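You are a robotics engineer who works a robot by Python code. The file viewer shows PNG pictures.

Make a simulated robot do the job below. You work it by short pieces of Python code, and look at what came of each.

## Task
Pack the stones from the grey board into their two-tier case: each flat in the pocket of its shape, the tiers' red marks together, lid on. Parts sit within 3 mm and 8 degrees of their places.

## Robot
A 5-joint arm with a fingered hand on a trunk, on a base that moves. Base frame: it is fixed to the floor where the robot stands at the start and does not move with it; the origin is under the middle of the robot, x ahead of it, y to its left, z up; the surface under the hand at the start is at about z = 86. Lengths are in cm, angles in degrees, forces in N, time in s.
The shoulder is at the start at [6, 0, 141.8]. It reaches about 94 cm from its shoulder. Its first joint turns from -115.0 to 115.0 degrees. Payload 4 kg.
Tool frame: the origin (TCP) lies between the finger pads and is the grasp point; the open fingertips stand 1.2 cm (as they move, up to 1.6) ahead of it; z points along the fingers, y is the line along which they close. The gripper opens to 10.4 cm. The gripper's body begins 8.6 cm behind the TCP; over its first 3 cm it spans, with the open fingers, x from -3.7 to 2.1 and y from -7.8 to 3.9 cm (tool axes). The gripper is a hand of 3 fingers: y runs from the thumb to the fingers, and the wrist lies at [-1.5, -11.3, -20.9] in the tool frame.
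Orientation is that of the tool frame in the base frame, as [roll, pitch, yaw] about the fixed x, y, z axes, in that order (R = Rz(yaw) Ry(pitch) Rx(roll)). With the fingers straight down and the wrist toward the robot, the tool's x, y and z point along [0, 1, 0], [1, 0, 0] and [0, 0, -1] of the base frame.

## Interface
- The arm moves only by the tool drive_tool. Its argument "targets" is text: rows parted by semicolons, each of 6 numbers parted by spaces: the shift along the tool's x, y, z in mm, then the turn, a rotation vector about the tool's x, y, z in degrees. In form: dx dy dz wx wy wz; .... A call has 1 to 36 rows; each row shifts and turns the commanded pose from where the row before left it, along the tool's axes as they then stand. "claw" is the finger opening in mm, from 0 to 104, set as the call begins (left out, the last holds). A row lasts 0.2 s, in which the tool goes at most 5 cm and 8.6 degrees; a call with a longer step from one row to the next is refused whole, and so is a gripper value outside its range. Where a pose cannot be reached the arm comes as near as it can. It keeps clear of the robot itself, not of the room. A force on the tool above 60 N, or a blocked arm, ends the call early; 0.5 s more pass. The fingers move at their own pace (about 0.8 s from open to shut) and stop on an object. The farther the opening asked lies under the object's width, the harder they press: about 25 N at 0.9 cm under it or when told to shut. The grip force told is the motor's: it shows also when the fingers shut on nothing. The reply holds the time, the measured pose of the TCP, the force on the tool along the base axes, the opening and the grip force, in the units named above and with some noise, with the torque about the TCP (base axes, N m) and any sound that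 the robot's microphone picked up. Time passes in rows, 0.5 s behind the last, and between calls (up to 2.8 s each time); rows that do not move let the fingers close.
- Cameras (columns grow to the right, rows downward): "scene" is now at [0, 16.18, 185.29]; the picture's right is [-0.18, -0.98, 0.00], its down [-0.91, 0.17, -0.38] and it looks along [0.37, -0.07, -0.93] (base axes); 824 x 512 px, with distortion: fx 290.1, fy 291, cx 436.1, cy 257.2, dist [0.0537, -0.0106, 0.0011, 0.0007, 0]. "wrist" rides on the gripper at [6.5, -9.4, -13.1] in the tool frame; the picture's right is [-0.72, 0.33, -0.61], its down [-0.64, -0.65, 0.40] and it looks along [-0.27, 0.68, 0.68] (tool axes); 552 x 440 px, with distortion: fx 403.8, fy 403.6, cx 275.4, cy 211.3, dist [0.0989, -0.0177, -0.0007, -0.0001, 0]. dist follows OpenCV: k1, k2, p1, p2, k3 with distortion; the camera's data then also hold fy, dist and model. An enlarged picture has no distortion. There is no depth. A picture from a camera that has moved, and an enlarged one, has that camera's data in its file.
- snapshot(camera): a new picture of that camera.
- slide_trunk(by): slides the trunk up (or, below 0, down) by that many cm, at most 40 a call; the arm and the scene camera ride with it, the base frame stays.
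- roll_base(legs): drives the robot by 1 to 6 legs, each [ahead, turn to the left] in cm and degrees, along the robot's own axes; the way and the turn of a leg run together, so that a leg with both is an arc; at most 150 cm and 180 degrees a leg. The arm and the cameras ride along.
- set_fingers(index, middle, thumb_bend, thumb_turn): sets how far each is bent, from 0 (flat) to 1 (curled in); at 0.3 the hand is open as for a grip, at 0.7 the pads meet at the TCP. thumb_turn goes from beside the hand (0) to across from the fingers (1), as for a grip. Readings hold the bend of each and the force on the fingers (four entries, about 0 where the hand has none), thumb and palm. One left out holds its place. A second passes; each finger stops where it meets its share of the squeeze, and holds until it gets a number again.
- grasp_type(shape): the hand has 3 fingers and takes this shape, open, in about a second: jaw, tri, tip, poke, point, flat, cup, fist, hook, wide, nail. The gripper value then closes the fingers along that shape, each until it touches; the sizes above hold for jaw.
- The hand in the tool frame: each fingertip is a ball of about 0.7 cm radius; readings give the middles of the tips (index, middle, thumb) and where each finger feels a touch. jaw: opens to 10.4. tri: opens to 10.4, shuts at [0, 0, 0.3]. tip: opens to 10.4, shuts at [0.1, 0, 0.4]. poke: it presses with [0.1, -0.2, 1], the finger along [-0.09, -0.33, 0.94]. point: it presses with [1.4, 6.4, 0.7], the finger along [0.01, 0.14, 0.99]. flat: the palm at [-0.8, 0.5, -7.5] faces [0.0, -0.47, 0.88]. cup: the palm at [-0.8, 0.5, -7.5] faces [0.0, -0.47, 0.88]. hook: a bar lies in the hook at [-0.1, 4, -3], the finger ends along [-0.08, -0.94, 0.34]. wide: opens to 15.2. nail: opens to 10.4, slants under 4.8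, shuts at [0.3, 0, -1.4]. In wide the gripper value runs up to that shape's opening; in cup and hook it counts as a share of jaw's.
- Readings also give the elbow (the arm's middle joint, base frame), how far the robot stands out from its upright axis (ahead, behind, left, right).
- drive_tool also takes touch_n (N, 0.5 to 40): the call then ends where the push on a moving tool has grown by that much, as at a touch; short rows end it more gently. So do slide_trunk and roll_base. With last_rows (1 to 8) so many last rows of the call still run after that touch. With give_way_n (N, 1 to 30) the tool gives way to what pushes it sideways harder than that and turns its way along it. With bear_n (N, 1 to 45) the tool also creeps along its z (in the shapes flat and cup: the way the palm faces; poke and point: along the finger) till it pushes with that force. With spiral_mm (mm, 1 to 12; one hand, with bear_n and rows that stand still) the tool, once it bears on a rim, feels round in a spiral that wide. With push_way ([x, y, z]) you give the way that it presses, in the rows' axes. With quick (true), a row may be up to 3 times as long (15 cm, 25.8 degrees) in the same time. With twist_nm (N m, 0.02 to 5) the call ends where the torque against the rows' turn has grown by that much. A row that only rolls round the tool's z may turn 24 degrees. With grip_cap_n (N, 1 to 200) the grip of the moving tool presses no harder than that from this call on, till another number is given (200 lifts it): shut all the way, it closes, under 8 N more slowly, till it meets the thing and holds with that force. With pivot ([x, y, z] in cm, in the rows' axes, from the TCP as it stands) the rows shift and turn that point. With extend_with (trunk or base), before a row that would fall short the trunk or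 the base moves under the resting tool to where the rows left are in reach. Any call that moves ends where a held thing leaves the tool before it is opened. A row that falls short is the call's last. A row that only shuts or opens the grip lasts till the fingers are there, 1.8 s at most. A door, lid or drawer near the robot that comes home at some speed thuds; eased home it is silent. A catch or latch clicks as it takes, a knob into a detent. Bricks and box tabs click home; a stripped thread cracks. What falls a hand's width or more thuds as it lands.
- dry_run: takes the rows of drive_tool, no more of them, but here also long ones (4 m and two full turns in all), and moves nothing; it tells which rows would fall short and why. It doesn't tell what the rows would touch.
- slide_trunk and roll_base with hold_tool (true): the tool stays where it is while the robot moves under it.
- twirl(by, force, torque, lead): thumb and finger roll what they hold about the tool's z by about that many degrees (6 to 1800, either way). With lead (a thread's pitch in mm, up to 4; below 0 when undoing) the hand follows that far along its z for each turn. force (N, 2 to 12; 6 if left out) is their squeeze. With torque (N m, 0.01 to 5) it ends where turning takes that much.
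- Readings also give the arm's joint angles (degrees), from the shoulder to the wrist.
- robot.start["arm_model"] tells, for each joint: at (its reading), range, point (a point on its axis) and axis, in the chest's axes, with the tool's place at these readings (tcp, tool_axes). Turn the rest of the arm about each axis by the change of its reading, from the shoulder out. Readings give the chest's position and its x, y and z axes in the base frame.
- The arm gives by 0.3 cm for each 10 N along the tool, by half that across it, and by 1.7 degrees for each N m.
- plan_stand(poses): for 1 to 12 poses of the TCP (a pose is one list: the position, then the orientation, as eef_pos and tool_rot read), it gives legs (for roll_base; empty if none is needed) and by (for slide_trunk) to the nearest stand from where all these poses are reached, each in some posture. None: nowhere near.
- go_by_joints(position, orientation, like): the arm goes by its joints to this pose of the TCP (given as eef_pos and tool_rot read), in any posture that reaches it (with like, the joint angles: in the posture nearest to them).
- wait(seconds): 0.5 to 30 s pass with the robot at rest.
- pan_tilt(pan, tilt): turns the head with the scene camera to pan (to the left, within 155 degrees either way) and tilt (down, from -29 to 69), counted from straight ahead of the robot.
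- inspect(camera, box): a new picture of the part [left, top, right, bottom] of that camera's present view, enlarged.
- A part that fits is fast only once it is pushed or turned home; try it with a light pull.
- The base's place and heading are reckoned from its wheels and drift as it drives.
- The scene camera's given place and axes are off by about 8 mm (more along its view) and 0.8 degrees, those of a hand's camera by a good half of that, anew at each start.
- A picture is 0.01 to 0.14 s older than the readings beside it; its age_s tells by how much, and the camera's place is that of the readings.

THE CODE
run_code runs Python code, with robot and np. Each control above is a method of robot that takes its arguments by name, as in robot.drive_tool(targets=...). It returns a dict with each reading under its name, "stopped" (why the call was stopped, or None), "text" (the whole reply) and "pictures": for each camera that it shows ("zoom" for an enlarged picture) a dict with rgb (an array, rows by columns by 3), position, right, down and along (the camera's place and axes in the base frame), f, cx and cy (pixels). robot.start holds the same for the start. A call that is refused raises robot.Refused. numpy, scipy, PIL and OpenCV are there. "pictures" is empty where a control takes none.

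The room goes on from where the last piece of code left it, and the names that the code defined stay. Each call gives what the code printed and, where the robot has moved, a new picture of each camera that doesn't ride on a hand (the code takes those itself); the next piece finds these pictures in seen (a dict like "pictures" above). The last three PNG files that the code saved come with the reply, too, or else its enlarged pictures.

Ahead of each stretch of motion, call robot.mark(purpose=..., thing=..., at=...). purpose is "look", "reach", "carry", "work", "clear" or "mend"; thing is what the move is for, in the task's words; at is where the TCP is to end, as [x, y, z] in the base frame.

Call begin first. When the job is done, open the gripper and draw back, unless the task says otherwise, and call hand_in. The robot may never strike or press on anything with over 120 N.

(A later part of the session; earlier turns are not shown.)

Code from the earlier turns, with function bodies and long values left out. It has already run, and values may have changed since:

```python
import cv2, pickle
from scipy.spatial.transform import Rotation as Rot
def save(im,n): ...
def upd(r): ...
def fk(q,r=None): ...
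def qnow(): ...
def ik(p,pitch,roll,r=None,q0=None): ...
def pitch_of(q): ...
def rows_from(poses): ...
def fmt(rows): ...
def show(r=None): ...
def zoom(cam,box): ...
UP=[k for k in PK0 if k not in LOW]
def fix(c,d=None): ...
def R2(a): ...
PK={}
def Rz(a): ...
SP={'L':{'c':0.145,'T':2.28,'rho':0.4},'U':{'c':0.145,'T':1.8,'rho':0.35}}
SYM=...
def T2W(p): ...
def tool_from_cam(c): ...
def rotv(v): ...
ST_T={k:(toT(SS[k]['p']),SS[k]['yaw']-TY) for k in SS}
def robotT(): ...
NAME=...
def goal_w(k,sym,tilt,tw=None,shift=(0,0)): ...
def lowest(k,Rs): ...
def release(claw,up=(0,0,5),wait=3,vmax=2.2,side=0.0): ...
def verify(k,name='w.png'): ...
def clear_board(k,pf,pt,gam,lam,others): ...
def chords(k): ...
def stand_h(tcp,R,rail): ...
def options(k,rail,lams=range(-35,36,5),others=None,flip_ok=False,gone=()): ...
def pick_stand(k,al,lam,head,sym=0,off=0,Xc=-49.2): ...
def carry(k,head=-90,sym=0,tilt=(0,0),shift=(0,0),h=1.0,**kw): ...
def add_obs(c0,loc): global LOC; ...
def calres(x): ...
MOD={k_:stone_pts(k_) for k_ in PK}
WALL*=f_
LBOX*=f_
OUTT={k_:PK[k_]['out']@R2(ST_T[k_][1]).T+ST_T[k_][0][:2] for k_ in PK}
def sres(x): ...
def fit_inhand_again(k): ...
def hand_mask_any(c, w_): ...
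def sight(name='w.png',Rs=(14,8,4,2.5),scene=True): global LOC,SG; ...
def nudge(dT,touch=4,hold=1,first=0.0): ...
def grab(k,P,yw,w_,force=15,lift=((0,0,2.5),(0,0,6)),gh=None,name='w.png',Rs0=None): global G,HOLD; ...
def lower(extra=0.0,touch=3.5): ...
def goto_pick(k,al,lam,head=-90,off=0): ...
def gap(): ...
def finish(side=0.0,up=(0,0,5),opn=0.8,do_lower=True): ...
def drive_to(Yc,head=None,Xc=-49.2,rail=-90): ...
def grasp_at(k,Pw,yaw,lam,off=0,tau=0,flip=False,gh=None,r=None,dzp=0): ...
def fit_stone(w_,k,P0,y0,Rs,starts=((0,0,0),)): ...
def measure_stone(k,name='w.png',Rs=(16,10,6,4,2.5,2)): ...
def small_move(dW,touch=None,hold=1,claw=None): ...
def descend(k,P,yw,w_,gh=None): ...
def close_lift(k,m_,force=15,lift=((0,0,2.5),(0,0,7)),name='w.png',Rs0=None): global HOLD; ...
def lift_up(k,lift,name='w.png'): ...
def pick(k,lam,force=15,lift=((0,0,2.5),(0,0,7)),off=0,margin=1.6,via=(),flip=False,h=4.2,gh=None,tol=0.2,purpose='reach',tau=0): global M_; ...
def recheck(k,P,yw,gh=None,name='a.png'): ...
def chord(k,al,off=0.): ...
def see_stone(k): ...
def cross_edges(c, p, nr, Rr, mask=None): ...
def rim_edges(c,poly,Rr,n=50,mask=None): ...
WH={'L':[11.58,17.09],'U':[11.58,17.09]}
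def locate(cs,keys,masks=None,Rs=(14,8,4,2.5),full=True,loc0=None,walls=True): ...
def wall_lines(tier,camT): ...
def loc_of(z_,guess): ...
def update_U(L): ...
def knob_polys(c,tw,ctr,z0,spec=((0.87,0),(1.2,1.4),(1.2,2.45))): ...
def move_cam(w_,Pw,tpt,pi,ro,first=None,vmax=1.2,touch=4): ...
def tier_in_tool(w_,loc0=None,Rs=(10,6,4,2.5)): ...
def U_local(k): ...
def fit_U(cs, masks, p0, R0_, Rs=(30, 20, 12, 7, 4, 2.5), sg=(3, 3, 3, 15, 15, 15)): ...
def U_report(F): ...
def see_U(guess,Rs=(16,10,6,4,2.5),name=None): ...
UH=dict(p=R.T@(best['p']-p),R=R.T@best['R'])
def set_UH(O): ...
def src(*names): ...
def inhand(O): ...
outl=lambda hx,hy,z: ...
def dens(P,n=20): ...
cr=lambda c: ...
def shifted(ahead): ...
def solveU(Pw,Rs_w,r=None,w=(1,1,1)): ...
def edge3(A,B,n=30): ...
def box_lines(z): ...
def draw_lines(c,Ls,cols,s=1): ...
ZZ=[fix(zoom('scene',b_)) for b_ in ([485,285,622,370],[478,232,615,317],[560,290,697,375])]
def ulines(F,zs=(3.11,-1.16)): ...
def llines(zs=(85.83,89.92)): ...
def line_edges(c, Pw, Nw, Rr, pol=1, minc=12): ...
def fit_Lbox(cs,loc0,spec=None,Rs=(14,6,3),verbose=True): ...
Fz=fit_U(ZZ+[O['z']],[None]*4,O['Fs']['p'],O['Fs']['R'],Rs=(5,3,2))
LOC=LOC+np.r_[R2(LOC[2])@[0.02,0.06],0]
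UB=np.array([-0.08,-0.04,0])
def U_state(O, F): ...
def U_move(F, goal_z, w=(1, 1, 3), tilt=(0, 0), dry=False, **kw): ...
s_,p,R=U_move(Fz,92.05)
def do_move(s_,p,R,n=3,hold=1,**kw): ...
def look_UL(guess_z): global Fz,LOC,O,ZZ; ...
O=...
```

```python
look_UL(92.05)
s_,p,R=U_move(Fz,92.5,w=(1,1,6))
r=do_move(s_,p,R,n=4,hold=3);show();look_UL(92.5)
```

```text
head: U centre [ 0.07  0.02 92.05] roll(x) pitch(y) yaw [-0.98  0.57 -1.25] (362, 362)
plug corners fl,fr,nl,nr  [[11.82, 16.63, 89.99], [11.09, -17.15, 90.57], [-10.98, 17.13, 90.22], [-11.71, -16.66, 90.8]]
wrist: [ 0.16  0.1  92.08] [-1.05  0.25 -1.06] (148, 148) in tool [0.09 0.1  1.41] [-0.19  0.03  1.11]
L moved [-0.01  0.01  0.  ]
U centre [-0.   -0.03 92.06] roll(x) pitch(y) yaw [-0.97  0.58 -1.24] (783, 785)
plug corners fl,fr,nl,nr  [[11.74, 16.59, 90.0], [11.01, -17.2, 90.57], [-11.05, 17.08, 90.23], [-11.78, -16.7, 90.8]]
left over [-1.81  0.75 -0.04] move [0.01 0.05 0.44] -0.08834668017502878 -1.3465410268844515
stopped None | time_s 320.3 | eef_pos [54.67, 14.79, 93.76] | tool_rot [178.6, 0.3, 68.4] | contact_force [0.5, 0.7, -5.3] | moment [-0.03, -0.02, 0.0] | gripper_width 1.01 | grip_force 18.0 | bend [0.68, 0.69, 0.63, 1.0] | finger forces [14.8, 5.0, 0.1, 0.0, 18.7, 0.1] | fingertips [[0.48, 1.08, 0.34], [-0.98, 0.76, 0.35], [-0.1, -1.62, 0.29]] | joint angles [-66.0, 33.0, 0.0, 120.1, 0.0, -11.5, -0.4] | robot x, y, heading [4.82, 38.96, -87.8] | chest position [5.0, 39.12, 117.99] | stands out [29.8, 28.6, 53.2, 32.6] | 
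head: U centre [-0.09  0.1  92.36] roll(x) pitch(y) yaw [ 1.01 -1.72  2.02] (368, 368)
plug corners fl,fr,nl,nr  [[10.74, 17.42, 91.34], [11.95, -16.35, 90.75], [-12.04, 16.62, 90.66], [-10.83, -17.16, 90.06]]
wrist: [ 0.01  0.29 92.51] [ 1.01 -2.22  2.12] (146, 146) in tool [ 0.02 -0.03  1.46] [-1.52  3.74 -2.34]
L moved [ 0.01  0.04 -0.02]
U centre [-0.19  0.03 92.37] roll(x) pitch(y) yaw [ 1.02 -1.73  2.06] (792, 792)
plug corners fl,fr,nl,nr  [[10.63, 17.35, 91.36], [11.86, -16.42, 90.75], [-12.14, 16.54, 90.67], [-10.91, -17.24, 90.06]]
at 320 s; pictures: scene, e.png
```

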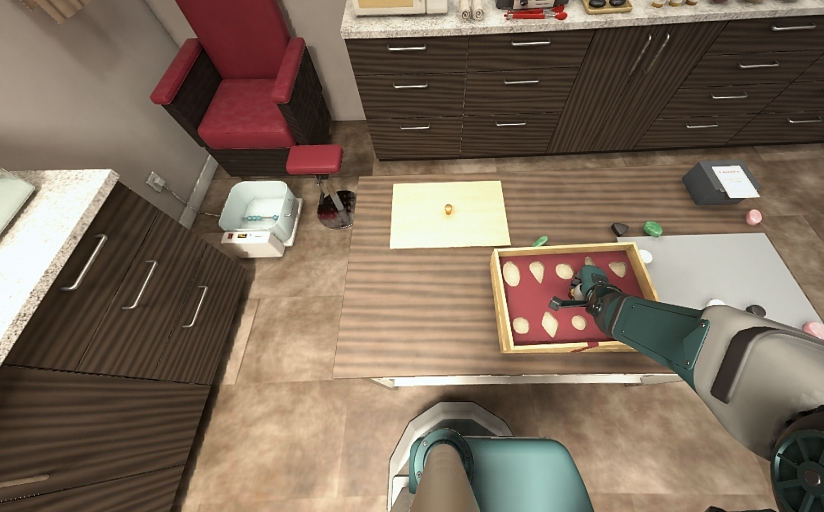

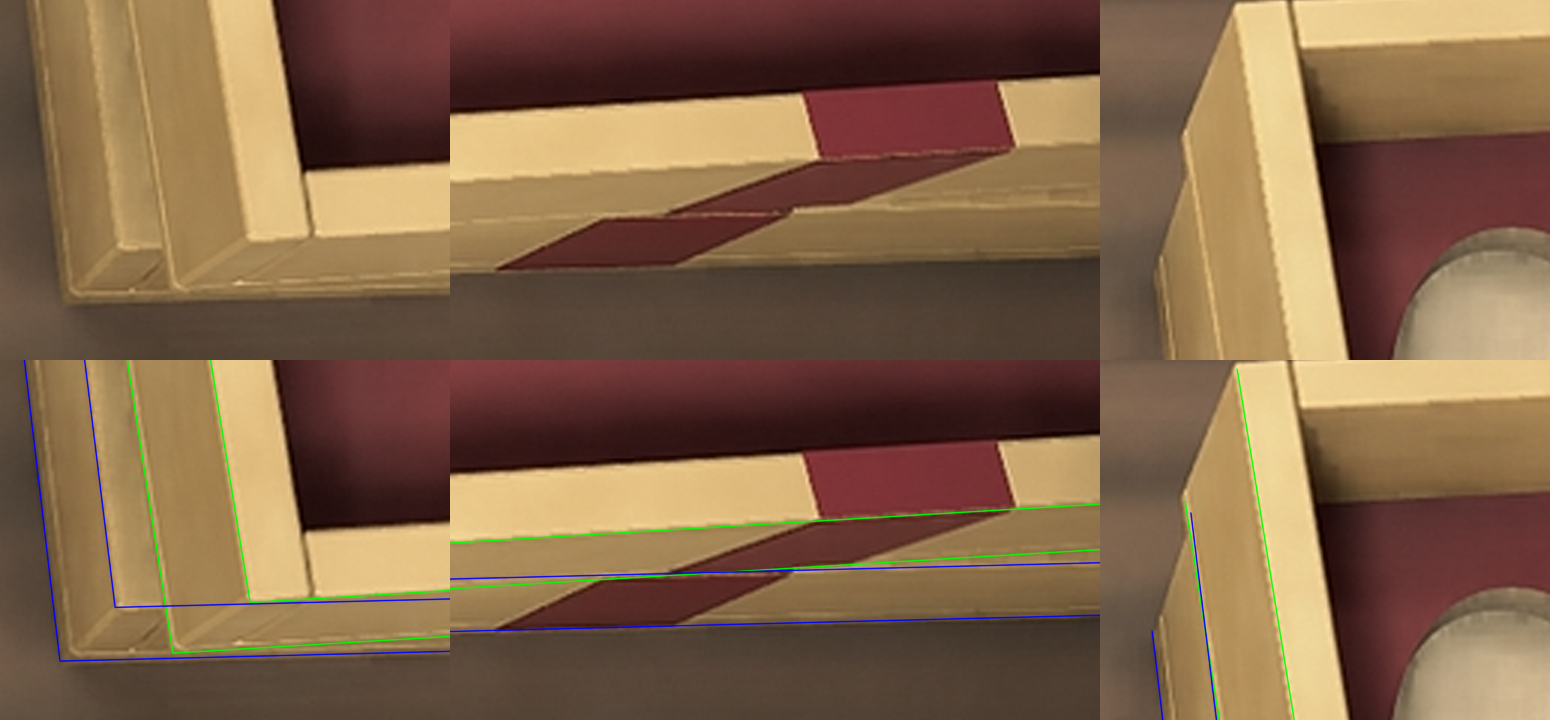

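```python
def U_move(F,goal,w=(1,1,3),tilt=(0,0)):
    q=qnow();p,R=fk(q);UH.update(p=R.T@(F['p']+Rz(LOC[2])@UB-p),R=R.T@F['R'])
    hp=inhand(O)[0];dp=R@(UH['p']-hp);UH['p']=hp
    s_=solveU(T2W(goal)-dp,Rz(LOC[2])@rotv([tilt[0],tilt[1],0]),w=w);print('left over',s_['er'],'move',Rz(-LOC[2])@(s_['tp']-p),s_['pi']-pitch_of(q),s_['ro']-q[6])
    return s_,p,R
s_,p,R=U_move(Fz,[0,0.45,92.65],w=(0.3,1,3),tilt=(2.4,0))
r=do_move(s_,p,R,n=5,hold=2);show();look_UL(92.6)
```

```text
left over [ 1.31 -0.05  0.01] move [0.23 0.36 0.28] 2.621746946935005 2.846531351619796
stopped None | time_s 321.8 | eef_pos [54.88, 15.06, 94.14] | tool_rot [-178.5, -1.5, 66.3] | contact_force [-0.1, -1.2, -5.9] | moment [-0.02, -0.01, -0.01] | gripper_width 1.02 | grip_force 18.0 | bend [0.68, 0.69, 0.63, 1.0] | finger forces [15.1, 4.0, 0.0, 0.0, 20.0, 0.0] | fingertips [[0.48, 1.08, 0.34], [-0.98, 0.76, 0.35], [-0.1, -1.62, 0.29]] | joint angles [-66.3, 32.7, 0.0, 118.3, 0.0, -6.7, 2.4] | robot x, y, heading [4.82, 38.96, -87.8] | chest position [5.0, 39.12, 117.99] | stands out [30.0, 28.6, 53.4, 32.6] | 
head: U centre [ 0.07  0.46 92.69] roll(x) pitch(y) yaw [ 4.2  -0.22 -0.53] (384, 385)
plug corners fl,fr,nl,nr  [[11.63, 17.33, 92.32], [11.33, -16.38, 89.84], [-11.17, 17.54, 92.23], [-11.47, -16.17, 89.75]]
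wrist: [ 0.18  0.53 92.7 ] [ 4.19 -0.62 -0.36] (146, 146) in tool [ 0.04 -0.03  1.45] [-0.29  0.7   0.37]
L moved [-0.   -0.04  0.01]
U centre [-0.01  0.46 92.7 ] roll(x) pitch(y) yaw [ 4.23 -0.22 -0.54] (863, 868)
plug corners fl,fr,nl,nr  [[11.55, 17.33, 92.34], [11.24, -16.38, 89.84], [-11.25, 17.55, 92.25], [-11.56, -16.16, 89.76]]
at 322 s; pictures: scene, e.png
```

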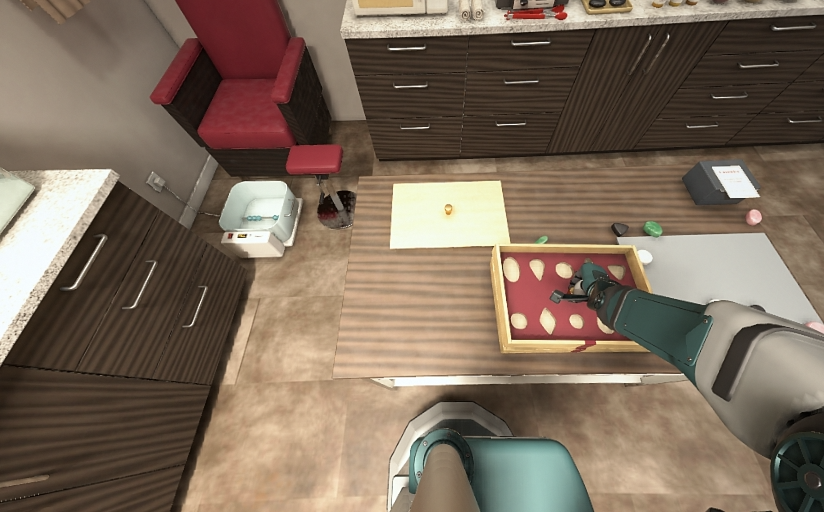

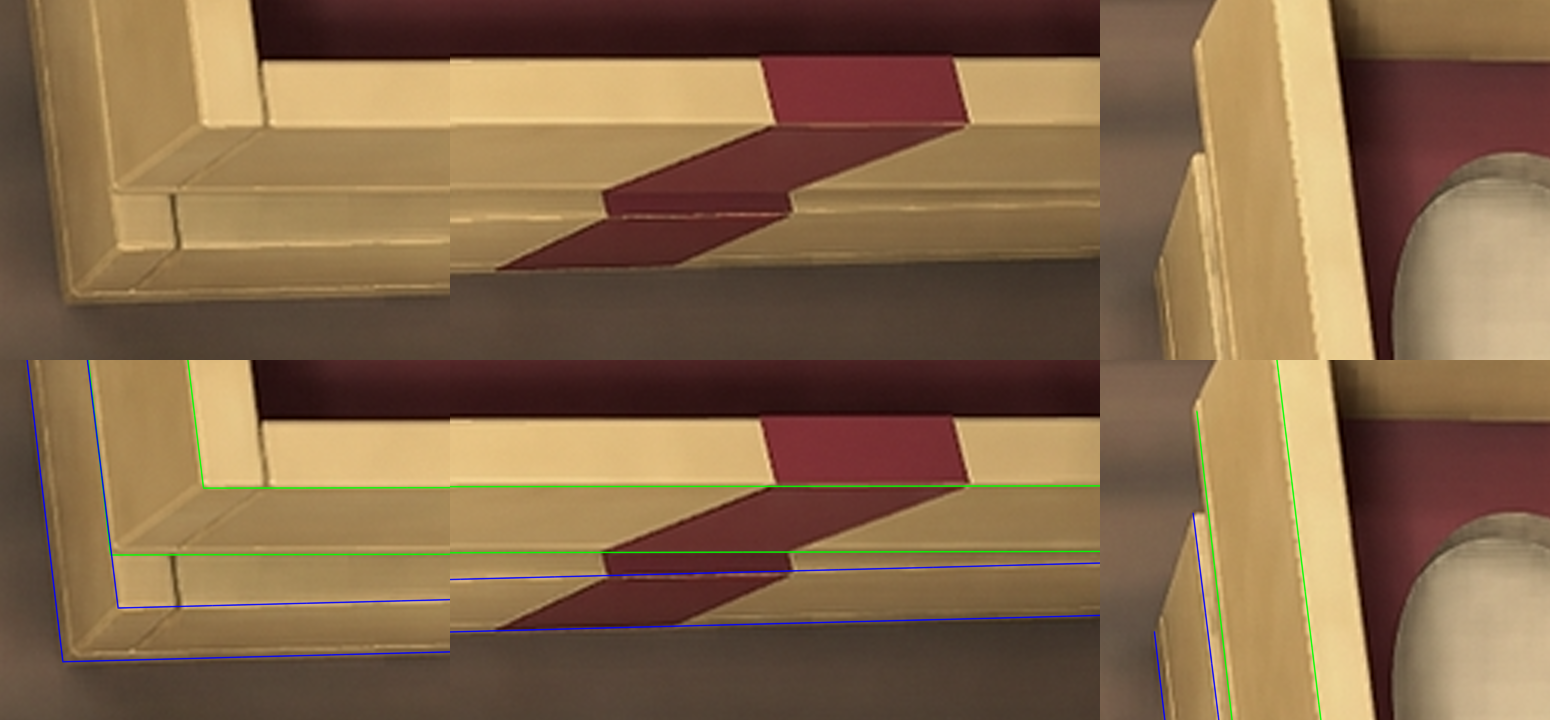

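```python
def rowsT(ds,hold=1,**kw):
    Rq=fk(qnow())[1];p,R=fk(qnow());q=qnow();ps=[(p,R)];c_=p.copy()
    for d in ds:
        c_=c_+Rz(LOC[2])@np.array(d,float);qq,e=ik(c_,pitch_of(q),q[6]);ps.append((c_.copy(),fk(qq)[1]))
    return upd(robot.drive_tool(targets=fmt(rows_from(ps)+[np.zeros(6)]*hold),**kw))
r=rowsT([[.03,0,-.2],[.03,-.1,-.2],[0,-.2,-.1],[0,-.2,-.1],[0,-.15,-.1],[0,0,-.2],[0,.03,-.2]],hold=2);show();print(r.get('mean force'));look_UL(91.6)
```

```text
stopped None | time_s 323.7 | eef_pos [54.99, 14.53, 93.15] | tool_rot [-178.8, -1.4, 66.0] | contact_force [-1.2, 0.8, -6.1] | moment [-0.03, -0.05, 0.07] | gripper_width 1.02 | grip_force 18.3 | bend [0.68, 0.7, 0.63, 1.0] | finger forces [14.7, 4.3, 0.0, 0.1, 18.1, 0.0] | fingertips [[0.48, 1.08, 0.34], [-0.98, 0.76, 0.35], [-0.1, -1.62, 0.29]] | joint angles [-65.7, 34.6, 0.0, 117.5, 0.0, -7.9, 2.2] | robot x, y, heading [4.82, 38.96, -87.8] | chest position [4.99, 39.12, 117.99] | stands out [30.6, 28.6, 53.5, 32.6] | 
[-0.3, 0.73, -5.06]
head: U centre [ 0.13 -0.13 91.61] roll(x) pitch(y) yaw [ 1.49  0.12 -0.24] (384, 386)
plug corners fl,fr,nl,nr  [[11.6, 16.76, 90.37], [11.46, -17.03, 89.49], [-11.2, 16.85, 90.41], [-11.34, -16.94, 89.54]]
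wrist: [ 0.12  0.06 91.6 ] [ 1.44 -0.19 -0.06] (149, 149) in tool [ 0.02 -0.03  1.45] [-1.17 -1.8  -0.33]
L moved [-0.01 -0.02  0.  ]
U centre [ 0.05 -0.16 91.62] roll(x) pitch(y) yaw [ 1.53  0.09 -0.23] (846, 852)
plug corners fl,fr,nl,nr  [[11.52, 16.74, 90.39], [11.38, -17.05, 89.49], [-11.28, 16.83, 90.43], [-11.42, -16.96, 89.53]]
at 324 s; pictures: scene, e.png
```

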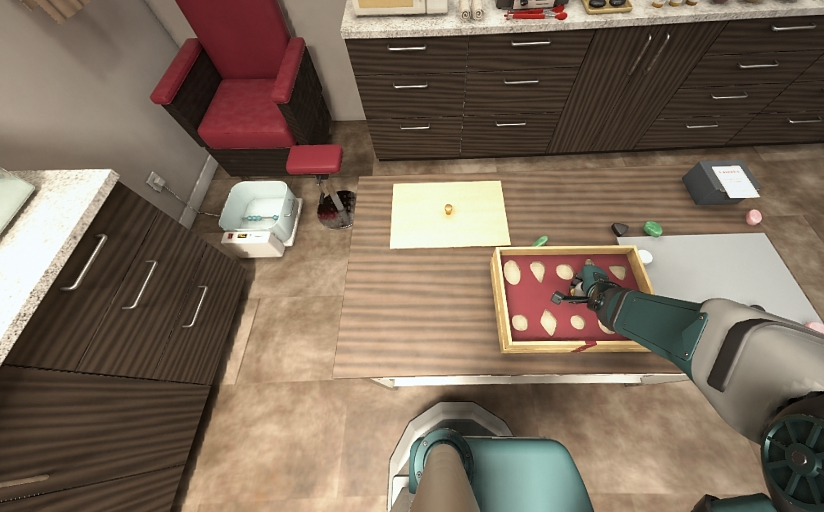

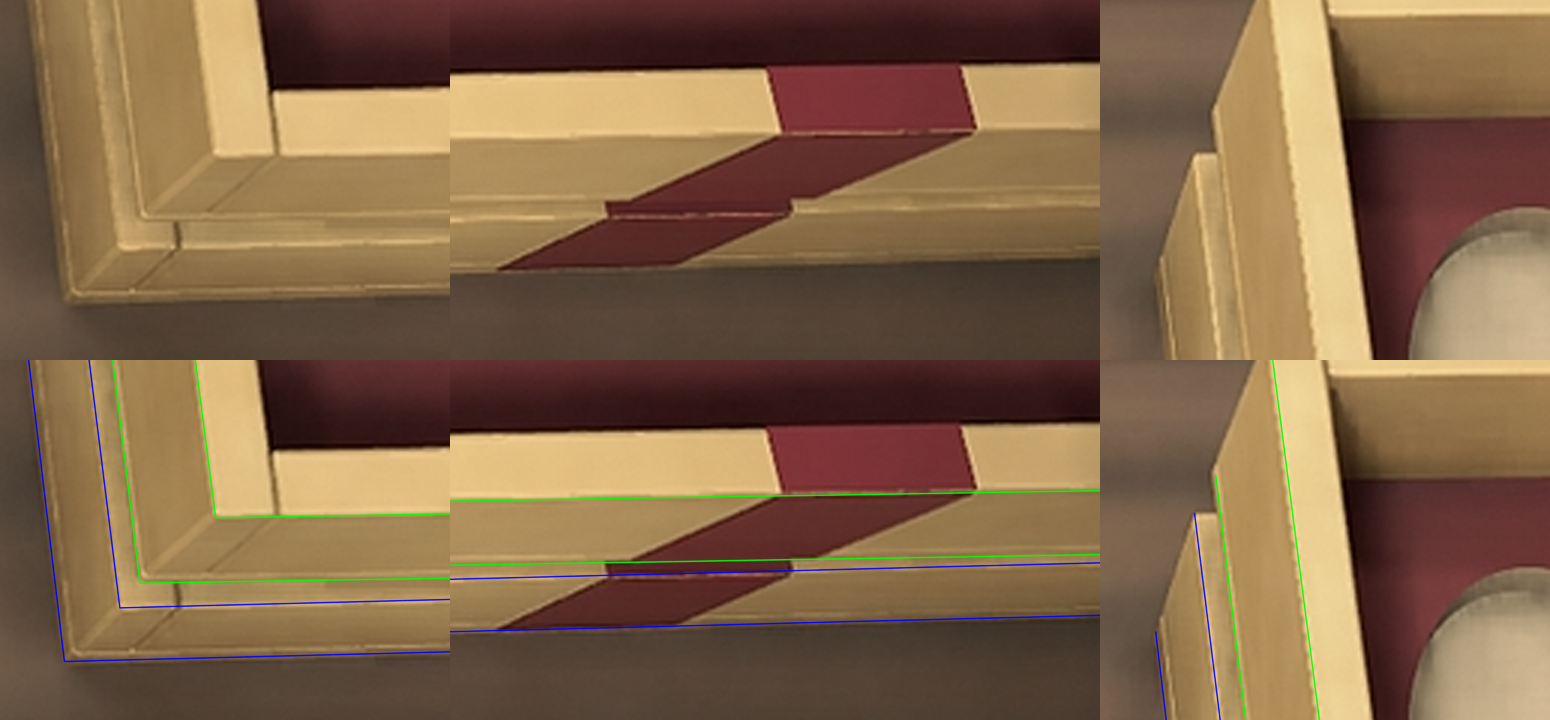

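```python
r=rowsT([[-.03,.03,-.15],[-.02,.03,-.2],[0,.02,-.2],[0,0,-.15]],hold=2);show();print(r.get('mean force'),[l for l in r['text'].split('\n') if 'sound' in l]);look_UL(91.15)
```

```text
stopped None | time_s 325.0 | eef_pos [55.04, 14.47, 92.59] | tool_rot [-179.0, -1.3, 66.0] | contact_force [1.1, -1.0, -1.8] | moment [-0.12, -0.07, 0.01] | gripper_width 1.01 | grip_force 17.8 | bend [0.68, 0.7, 0.63, 1.0] | finger forces [14.6, 9.0, 0.0, 0.0, 16.9, 0.0] | fingertips [[0.48, 1.08, 0.34], [-0.99, 0.74, 0.47], [0.01, -1.65, 0.34]] | joint angles [-65.7, 35.3, 0.0, 117.6, 0.0, -8.8, 2.2] | robot x, y, heading [4.82, 38.96, -87.8] | chest position [4.98, 39.12, 118.0] | stands out [30.5, 28.6, 53.5, 32.6] | 
[1.25, -0.22, -1.86] []
head: U centre [ 0.13 -0.11 91.11] roll(x) pitch(y) yaw [-0.13  0.11 -0.08] (383, 384)
plug corners fl,fr,nl,nr  [[11.55, 16.77, 89.39], [11.5, -17.03, 89.47], [-11.25, 16.81, 89.44], [-11.3, -16.99, 89.51]]
wrist: [ 0.2   0.03 91.18] [-0.1  -0.16  0.12] (147, 148) in tool [-0.   -0.04  1.43] [-1.69 -3.23 -0.4 ]
L moved [0.   0.01 0.01]
U centre [ 0.04 -0.15 91.11] roll(x) pitch(y) yaw [-0.1   0.08 -0.08] (841, 842)
plug corners fl,fr,nl,nr  [[11.46, 16.73, 89.41], [11.42, -17.07, 89.47], [-11.34, 16.76, 89.44], [-11.38, -17.04, 89.5]]
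at 325 s; pictures: scene, e.png
```

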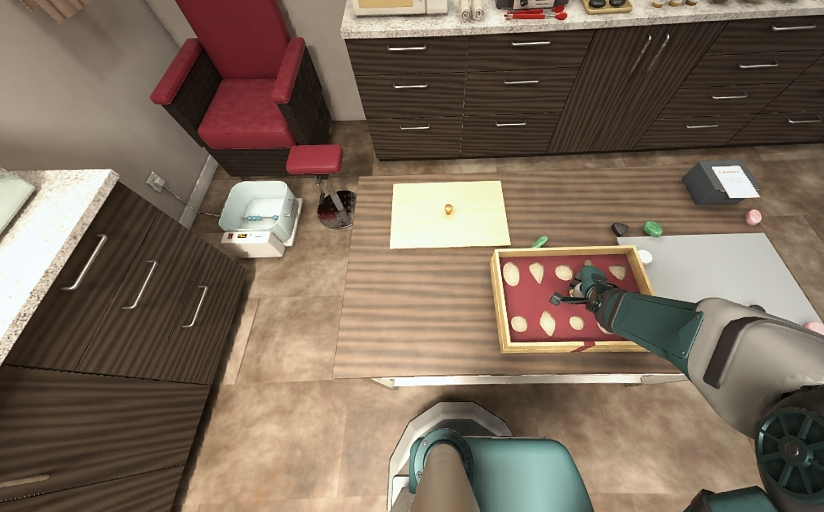

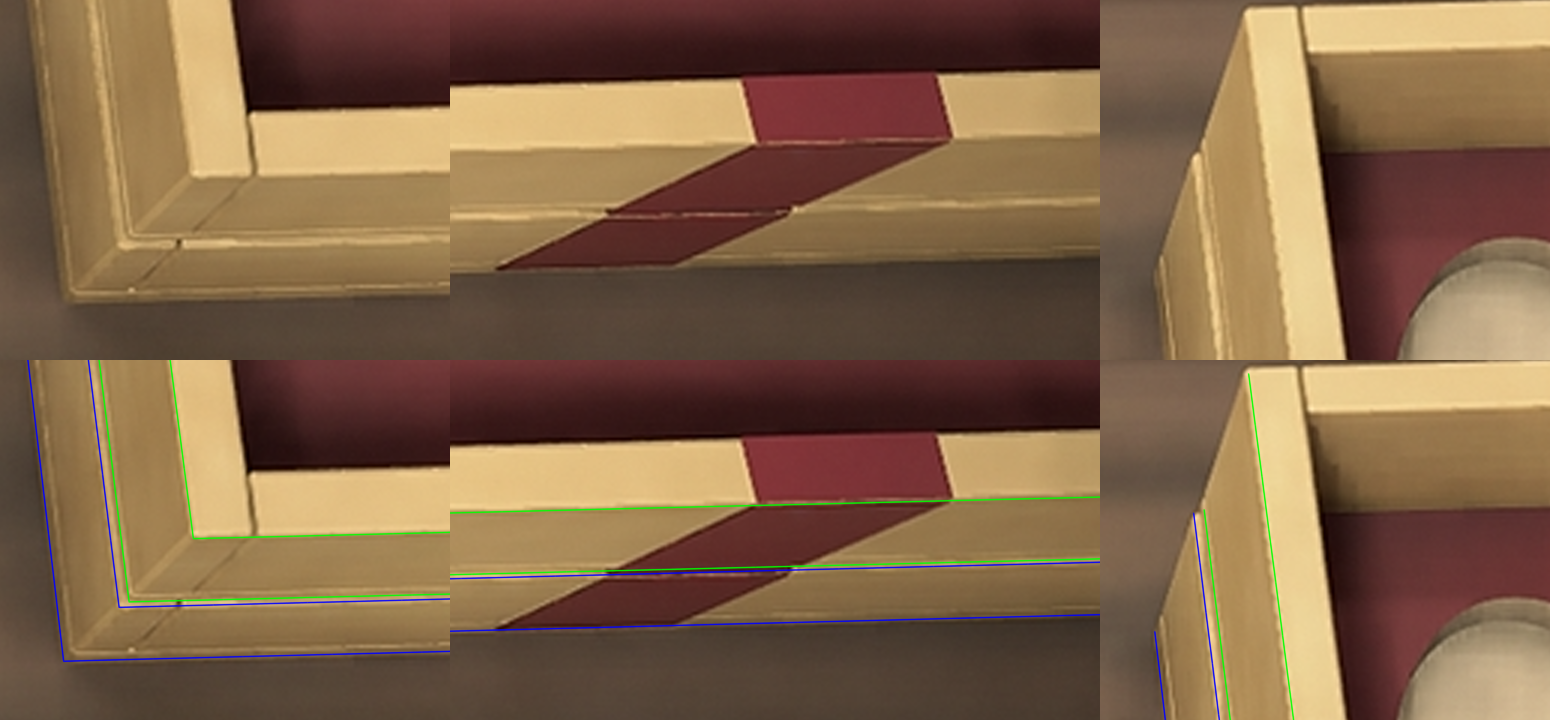

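```python
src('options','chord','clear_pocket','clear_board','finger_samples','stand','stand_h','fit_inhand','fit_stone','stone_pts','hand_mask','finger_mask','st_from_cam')
for k in UP: print(k,NAME[k],PK[k]['c'],np.ptp(PK[k]['poly'],axis=0),MOD[k].keys(),ST_T[k],SYM.get(k))
print(WALL,WH,LBOX,OUTT)
```

```text
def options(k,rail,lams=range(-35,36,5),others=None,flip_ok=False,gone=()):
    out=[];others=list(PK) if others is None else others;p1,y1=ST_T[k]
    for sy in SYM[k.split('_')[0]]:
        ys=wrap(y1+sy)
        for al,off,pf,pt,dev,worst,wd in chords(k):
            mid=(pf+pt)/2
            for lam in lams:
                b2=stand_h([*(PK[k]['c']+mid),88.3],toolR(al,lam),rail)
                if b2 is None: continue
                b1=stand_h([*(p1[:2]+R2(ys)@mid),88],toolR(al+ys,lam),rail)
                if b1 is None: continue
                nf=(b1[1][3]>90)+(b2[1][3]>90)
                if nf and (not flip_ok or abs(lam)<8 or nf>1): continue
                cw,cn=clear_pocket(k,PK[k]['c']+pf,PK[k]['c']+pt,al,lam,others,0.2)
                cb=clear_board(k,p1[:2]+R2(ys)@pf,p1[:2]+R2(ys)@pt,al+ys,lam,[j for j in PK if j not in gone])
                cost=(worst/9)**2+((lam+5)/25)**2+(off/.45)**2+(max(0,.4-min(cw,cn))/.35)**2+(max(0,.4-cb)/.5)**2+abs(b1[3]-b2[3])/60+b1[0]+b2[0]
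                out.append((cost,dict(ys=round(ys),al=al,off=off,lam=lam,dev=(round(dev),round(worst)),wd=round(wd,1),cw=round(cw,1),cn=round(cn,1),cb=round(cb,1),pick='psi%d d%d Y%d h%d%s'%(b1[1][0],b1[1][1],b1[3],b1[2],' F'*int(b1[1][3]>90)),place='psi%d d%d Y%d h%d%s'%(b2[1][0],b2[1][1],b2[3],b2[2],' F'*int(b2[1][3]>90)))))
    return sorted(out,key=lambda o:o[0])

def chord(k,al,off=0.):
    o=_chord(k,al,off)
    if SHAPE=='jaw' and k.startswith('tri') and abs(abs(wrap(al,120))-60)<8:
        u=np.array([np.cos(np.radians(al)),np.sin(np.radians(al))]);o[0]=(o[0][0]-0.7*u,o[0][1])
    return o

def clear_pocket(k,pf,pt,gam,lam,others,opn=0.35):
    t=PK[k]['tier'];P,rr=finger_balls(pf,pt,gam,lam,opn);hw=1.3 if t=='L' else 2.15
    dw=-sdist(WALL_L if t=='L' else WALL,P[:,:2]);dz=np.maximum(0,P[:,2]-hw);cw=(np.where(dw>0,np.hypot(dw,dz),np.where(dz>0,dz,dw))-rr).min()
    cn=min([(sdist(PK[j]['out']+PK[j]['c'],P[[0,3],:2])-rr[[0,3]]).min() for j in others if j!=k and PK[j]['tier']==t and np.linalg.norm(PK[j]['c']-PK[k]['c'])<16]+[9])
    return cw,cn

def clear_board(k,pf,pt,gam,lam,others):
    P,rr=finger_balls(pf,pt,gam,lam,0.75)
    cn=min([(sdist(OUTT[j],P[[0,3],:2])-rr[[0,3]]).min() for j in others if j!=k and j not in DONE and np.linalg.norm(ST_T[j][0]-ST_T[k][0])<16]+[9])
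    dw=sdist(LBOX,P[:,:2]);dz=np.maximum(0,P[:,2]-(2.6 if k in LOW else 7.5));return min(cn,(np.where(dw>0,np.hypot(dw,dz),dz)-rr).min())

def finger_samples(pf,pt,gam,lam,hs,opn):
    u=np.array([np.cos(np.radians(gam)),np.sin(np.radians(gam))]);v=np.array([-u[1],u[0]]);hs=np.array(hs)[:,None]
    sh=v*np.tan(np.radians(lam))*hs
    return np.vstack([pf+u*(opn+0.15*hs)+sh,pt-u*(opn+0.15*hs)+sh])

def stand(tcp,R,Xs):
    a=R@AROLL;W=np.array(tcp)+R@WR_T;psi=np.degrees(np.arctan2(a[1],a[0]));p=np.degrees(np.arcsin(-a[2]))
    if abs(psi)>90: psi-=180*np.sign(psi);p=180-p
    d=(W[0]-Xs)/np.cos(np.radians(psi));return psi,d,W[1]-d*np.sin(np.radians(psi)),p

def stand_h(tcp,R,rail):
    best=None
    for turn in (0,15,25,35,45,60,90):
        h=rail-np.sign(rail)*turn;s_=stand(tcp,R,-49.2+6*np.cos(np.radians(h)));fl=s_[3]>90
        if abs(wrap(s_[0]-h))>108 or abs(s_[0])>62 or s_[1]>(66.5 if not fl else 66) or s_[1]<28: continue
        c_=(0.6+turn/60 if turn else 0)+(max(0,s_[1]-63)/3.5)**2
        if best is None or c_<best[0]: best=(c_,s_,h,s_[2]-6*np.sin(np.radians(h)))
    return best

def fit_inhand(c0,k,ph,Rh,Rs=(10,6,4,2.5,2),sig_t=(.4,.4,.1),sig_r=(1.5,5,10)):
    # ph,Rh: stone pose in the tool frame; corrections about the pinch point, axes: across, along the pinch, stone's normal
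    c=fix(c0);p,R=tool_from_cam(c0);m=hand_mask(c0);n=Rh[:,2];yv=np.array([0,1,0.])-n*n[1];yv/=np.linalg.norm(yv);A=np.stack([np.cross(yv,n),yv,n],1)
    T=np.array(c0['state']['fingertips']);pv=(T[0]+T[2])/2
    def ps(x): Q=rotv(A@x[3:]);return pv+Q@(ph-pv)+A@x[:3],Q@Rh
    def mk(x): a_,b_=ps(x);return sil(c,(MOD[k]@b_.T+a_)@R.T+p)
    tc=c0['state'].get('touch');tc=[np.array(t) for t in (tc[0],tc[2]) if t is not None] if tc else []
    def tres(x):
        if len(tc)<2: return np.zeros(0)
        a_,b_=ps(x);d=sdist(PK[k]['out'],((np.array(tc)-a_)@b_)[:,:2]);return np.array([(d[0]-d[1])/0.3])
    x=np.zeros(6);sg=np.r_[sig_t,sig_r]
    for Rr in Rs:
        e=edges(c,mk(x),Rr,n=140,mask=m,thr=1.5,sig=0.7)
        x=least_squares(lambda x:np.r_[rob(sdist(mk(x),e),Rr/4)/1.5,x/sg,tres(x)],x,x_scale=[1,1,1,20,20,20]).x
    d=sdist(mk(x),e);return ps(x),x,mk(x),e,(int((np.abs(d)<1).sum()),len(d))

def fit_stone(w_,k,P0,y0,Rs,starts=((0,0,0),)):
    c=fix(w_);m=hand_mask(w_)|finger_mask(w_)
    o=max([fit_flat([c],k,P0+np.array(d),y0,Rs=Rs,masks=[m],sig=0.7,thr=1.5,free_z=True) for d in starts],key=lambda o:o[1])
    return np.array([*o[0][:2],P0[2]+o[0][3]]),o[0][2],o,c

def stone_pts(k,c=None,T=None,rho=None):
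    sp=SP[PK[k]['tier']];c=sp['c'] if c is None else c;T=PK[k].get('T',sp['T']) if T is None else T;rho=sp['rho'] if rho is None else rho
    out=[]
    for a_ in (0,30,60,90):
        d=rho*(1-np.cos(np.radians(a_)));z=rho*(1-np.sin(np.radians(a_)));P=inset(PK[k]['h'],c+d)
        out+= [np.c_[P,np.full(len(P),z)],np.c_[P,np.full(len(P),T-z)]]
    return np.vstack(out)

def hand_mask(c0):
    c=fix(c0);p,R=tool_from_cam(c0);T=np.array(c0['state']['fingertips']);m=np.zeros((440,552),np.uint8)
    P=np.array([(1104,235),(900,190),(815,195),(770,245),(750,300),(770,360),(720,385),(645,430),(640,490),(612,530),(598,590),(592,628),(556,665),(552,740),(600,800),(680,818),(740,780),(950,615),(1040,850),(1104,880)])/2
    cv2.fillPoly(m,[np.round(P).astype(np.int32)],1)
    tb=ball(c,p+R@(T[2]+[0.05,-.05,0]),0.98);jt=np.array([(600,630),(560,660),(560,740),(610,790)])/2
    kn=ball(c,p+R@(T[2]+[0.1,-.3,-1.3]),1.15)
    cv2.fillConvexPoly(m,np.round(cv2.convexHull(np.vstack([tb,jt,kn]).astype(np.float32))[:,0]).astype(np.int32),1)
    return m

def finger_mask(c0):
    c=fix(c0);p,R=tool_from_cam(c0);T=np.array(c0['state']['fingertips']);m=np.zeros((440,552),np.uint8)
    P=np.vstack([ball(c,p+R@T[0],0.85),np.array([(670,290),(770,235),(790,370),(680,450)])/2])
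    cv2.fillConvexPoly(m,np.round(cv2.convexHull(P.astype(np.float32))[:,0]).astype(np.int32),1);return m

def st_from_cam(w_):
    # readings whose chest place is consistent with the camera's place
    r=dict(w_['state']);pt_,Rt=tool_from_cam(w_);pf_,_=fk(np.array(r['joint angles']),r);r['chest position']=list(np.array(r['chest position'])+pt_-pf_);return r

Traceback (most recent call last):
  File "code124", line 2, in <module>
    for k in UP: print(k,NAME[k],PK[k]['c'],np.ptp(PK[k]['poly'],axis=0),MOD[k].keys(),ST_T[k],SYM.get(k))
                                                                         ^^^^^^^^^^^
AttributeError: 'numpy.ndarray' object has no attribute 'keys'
at 325 s; pictures: none, as the robot has not moved
```

```python
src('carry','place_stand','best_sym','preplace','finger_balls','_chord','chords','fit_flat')
for k in UP: print(k,NAME[k],PK[k]['c'],np.ptp(PK[k]['poly'],axis=0),ST_T[k],PK[k]['com'])
print(SYM,WH,LBOX,SP)
```

```text
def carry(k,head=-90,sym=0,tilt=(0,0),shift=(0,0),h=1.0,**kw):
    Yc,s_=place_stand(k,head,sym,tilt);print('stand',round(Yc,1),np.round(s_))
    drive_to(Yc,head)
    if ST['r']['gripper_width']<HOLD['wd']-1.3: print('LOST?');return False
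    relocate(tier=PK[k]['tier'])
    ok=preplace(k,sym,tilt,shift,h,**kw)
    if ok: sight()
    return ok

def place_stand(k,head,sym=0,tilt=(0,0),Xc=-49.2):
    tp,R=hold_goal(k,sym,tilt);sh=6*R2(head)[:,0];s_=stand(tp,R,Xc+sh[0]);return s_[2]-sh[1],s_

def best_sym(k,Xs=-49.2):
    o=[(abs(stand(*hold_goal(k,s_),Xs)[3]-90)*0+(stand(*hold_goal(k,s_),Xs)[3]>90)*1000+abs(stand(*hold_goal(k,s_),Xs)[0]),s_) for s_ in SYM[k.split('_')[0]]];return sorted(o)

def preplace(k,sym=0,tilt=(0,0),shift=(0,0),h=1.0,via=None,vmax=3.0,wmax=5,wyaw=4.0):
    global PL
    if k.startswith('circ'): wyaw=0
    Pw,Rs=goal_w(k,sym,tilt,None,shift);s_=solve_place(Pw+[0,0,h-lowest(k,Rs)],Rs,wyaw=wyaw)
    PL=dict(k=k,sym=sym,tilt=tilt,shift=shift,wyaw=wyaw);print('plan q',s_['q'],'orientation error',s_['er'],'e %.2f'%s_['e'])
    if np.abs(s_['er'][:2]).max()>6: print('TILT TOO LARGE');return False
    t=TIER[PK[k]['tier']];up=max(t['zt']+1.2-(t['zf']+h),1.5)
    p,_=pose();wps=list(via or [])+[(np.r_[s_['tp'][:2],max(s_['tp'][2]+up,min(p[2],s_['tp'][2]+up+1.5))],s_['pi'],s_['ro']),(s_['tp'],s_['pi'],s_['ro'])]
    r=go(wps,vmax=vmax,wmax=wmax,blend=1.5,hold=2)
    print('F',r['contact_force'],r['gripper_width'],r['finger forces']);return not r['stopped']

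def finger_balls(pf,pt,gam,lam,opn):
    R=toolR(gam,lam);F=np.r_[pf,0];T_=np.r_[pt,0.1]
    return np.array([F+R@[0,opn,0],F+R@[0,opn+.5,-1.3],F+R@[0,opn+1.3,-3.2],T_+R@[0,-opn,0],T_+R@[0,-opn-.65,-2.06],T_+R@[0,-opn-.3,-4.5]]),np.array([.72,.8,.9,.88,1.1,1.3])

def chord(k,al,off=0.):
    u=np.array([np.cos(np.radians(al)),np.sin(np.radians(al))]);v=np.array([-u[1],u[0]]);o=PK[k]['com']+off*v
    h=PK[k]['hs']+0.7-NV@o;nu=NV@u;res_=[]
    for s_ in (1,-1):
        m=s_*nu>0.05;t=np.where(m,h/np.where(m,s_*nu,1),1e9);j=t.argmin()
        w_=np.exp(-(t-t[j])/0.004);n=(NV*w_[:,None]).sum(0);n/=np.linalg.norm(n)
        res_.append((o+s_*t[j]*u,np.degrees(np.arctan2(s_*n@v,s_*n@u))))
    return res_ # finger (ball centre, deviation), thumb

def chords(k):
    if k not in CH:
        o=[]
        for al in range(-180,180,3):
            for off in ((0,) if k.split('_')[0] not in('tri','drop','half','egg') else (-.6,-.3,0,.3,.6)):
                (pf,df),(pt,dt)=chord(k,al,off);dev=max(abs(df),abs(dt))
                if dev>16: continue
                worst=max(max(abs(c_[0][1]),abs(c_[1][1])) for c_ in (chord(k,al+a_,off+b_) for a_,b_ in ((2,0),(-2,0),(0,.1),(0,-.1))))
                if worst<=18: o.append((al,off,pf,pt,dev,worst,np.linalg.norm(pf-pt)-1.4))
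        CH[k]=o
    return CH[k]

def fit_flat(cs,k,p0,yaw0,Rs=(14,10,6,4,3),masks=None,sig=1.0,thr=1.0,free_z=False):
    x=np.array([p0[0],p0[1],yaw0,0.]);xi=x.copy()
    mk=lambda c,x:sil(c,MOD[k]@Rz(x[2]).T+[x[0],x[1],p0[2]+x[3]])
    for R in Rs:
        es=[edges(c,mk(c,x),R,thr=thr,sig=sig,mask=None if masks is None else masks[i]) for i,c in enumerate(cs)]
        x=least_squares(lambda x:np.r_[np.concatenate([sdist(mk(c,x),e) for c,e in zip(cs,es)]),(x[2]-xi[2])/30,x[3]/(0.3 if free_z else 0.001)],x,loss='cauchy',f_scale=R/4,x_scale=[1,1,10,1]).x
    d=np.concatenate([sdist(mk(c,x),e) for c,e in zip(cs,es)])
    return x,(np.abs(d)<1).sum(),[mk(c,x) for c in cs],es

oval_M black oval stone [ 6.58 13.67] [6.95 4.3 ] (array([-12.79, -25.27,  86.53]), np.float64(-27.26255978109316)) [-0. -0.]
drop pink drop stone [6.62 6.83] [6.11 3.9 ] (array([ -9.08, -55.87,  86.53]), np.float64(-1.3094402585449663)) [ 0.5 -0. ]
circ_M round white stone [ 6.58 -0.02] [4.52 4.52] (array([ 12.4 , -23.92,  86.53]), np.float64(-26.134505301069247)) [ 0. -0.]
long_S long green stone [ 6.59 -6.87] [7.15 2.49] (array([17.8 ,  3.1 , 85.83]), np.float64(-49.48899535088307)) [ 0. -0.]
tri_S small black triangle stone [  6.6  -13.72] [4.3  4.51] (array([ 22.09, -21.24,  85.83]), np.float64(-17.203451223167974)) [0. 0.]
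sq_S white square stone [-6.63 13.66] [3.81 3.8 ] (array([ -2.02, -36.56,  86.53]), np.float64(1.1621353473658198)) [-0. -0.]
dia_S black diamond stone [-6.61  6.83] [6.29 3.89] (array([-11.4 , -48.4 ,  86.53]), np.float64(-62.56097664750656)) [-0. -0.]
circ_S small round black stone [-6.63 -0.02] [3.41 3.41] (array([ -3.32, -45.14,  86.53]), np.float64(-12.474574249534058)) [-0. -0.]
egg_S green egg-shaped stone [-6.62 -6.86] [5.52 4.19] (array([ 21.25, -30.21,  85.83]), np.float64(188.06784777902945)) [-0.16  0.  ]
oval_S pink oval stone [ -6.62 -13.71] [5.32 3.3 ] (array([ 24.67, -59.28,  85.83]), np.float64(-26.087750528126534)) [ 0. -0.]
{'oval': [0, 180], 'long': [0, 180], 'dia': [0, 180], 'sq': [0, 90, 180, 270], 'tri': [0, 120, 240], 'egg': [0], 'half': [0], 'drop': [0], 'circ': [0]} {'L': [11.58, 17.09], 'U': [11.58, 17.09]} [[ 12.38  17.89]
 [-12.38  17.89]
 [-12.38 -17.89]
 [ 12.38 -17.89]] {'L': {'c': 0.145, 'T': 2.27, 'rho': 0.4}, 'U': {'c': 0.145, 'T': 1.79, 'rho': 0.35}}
at 325 s; pictures: none, as the robot has not moved
```

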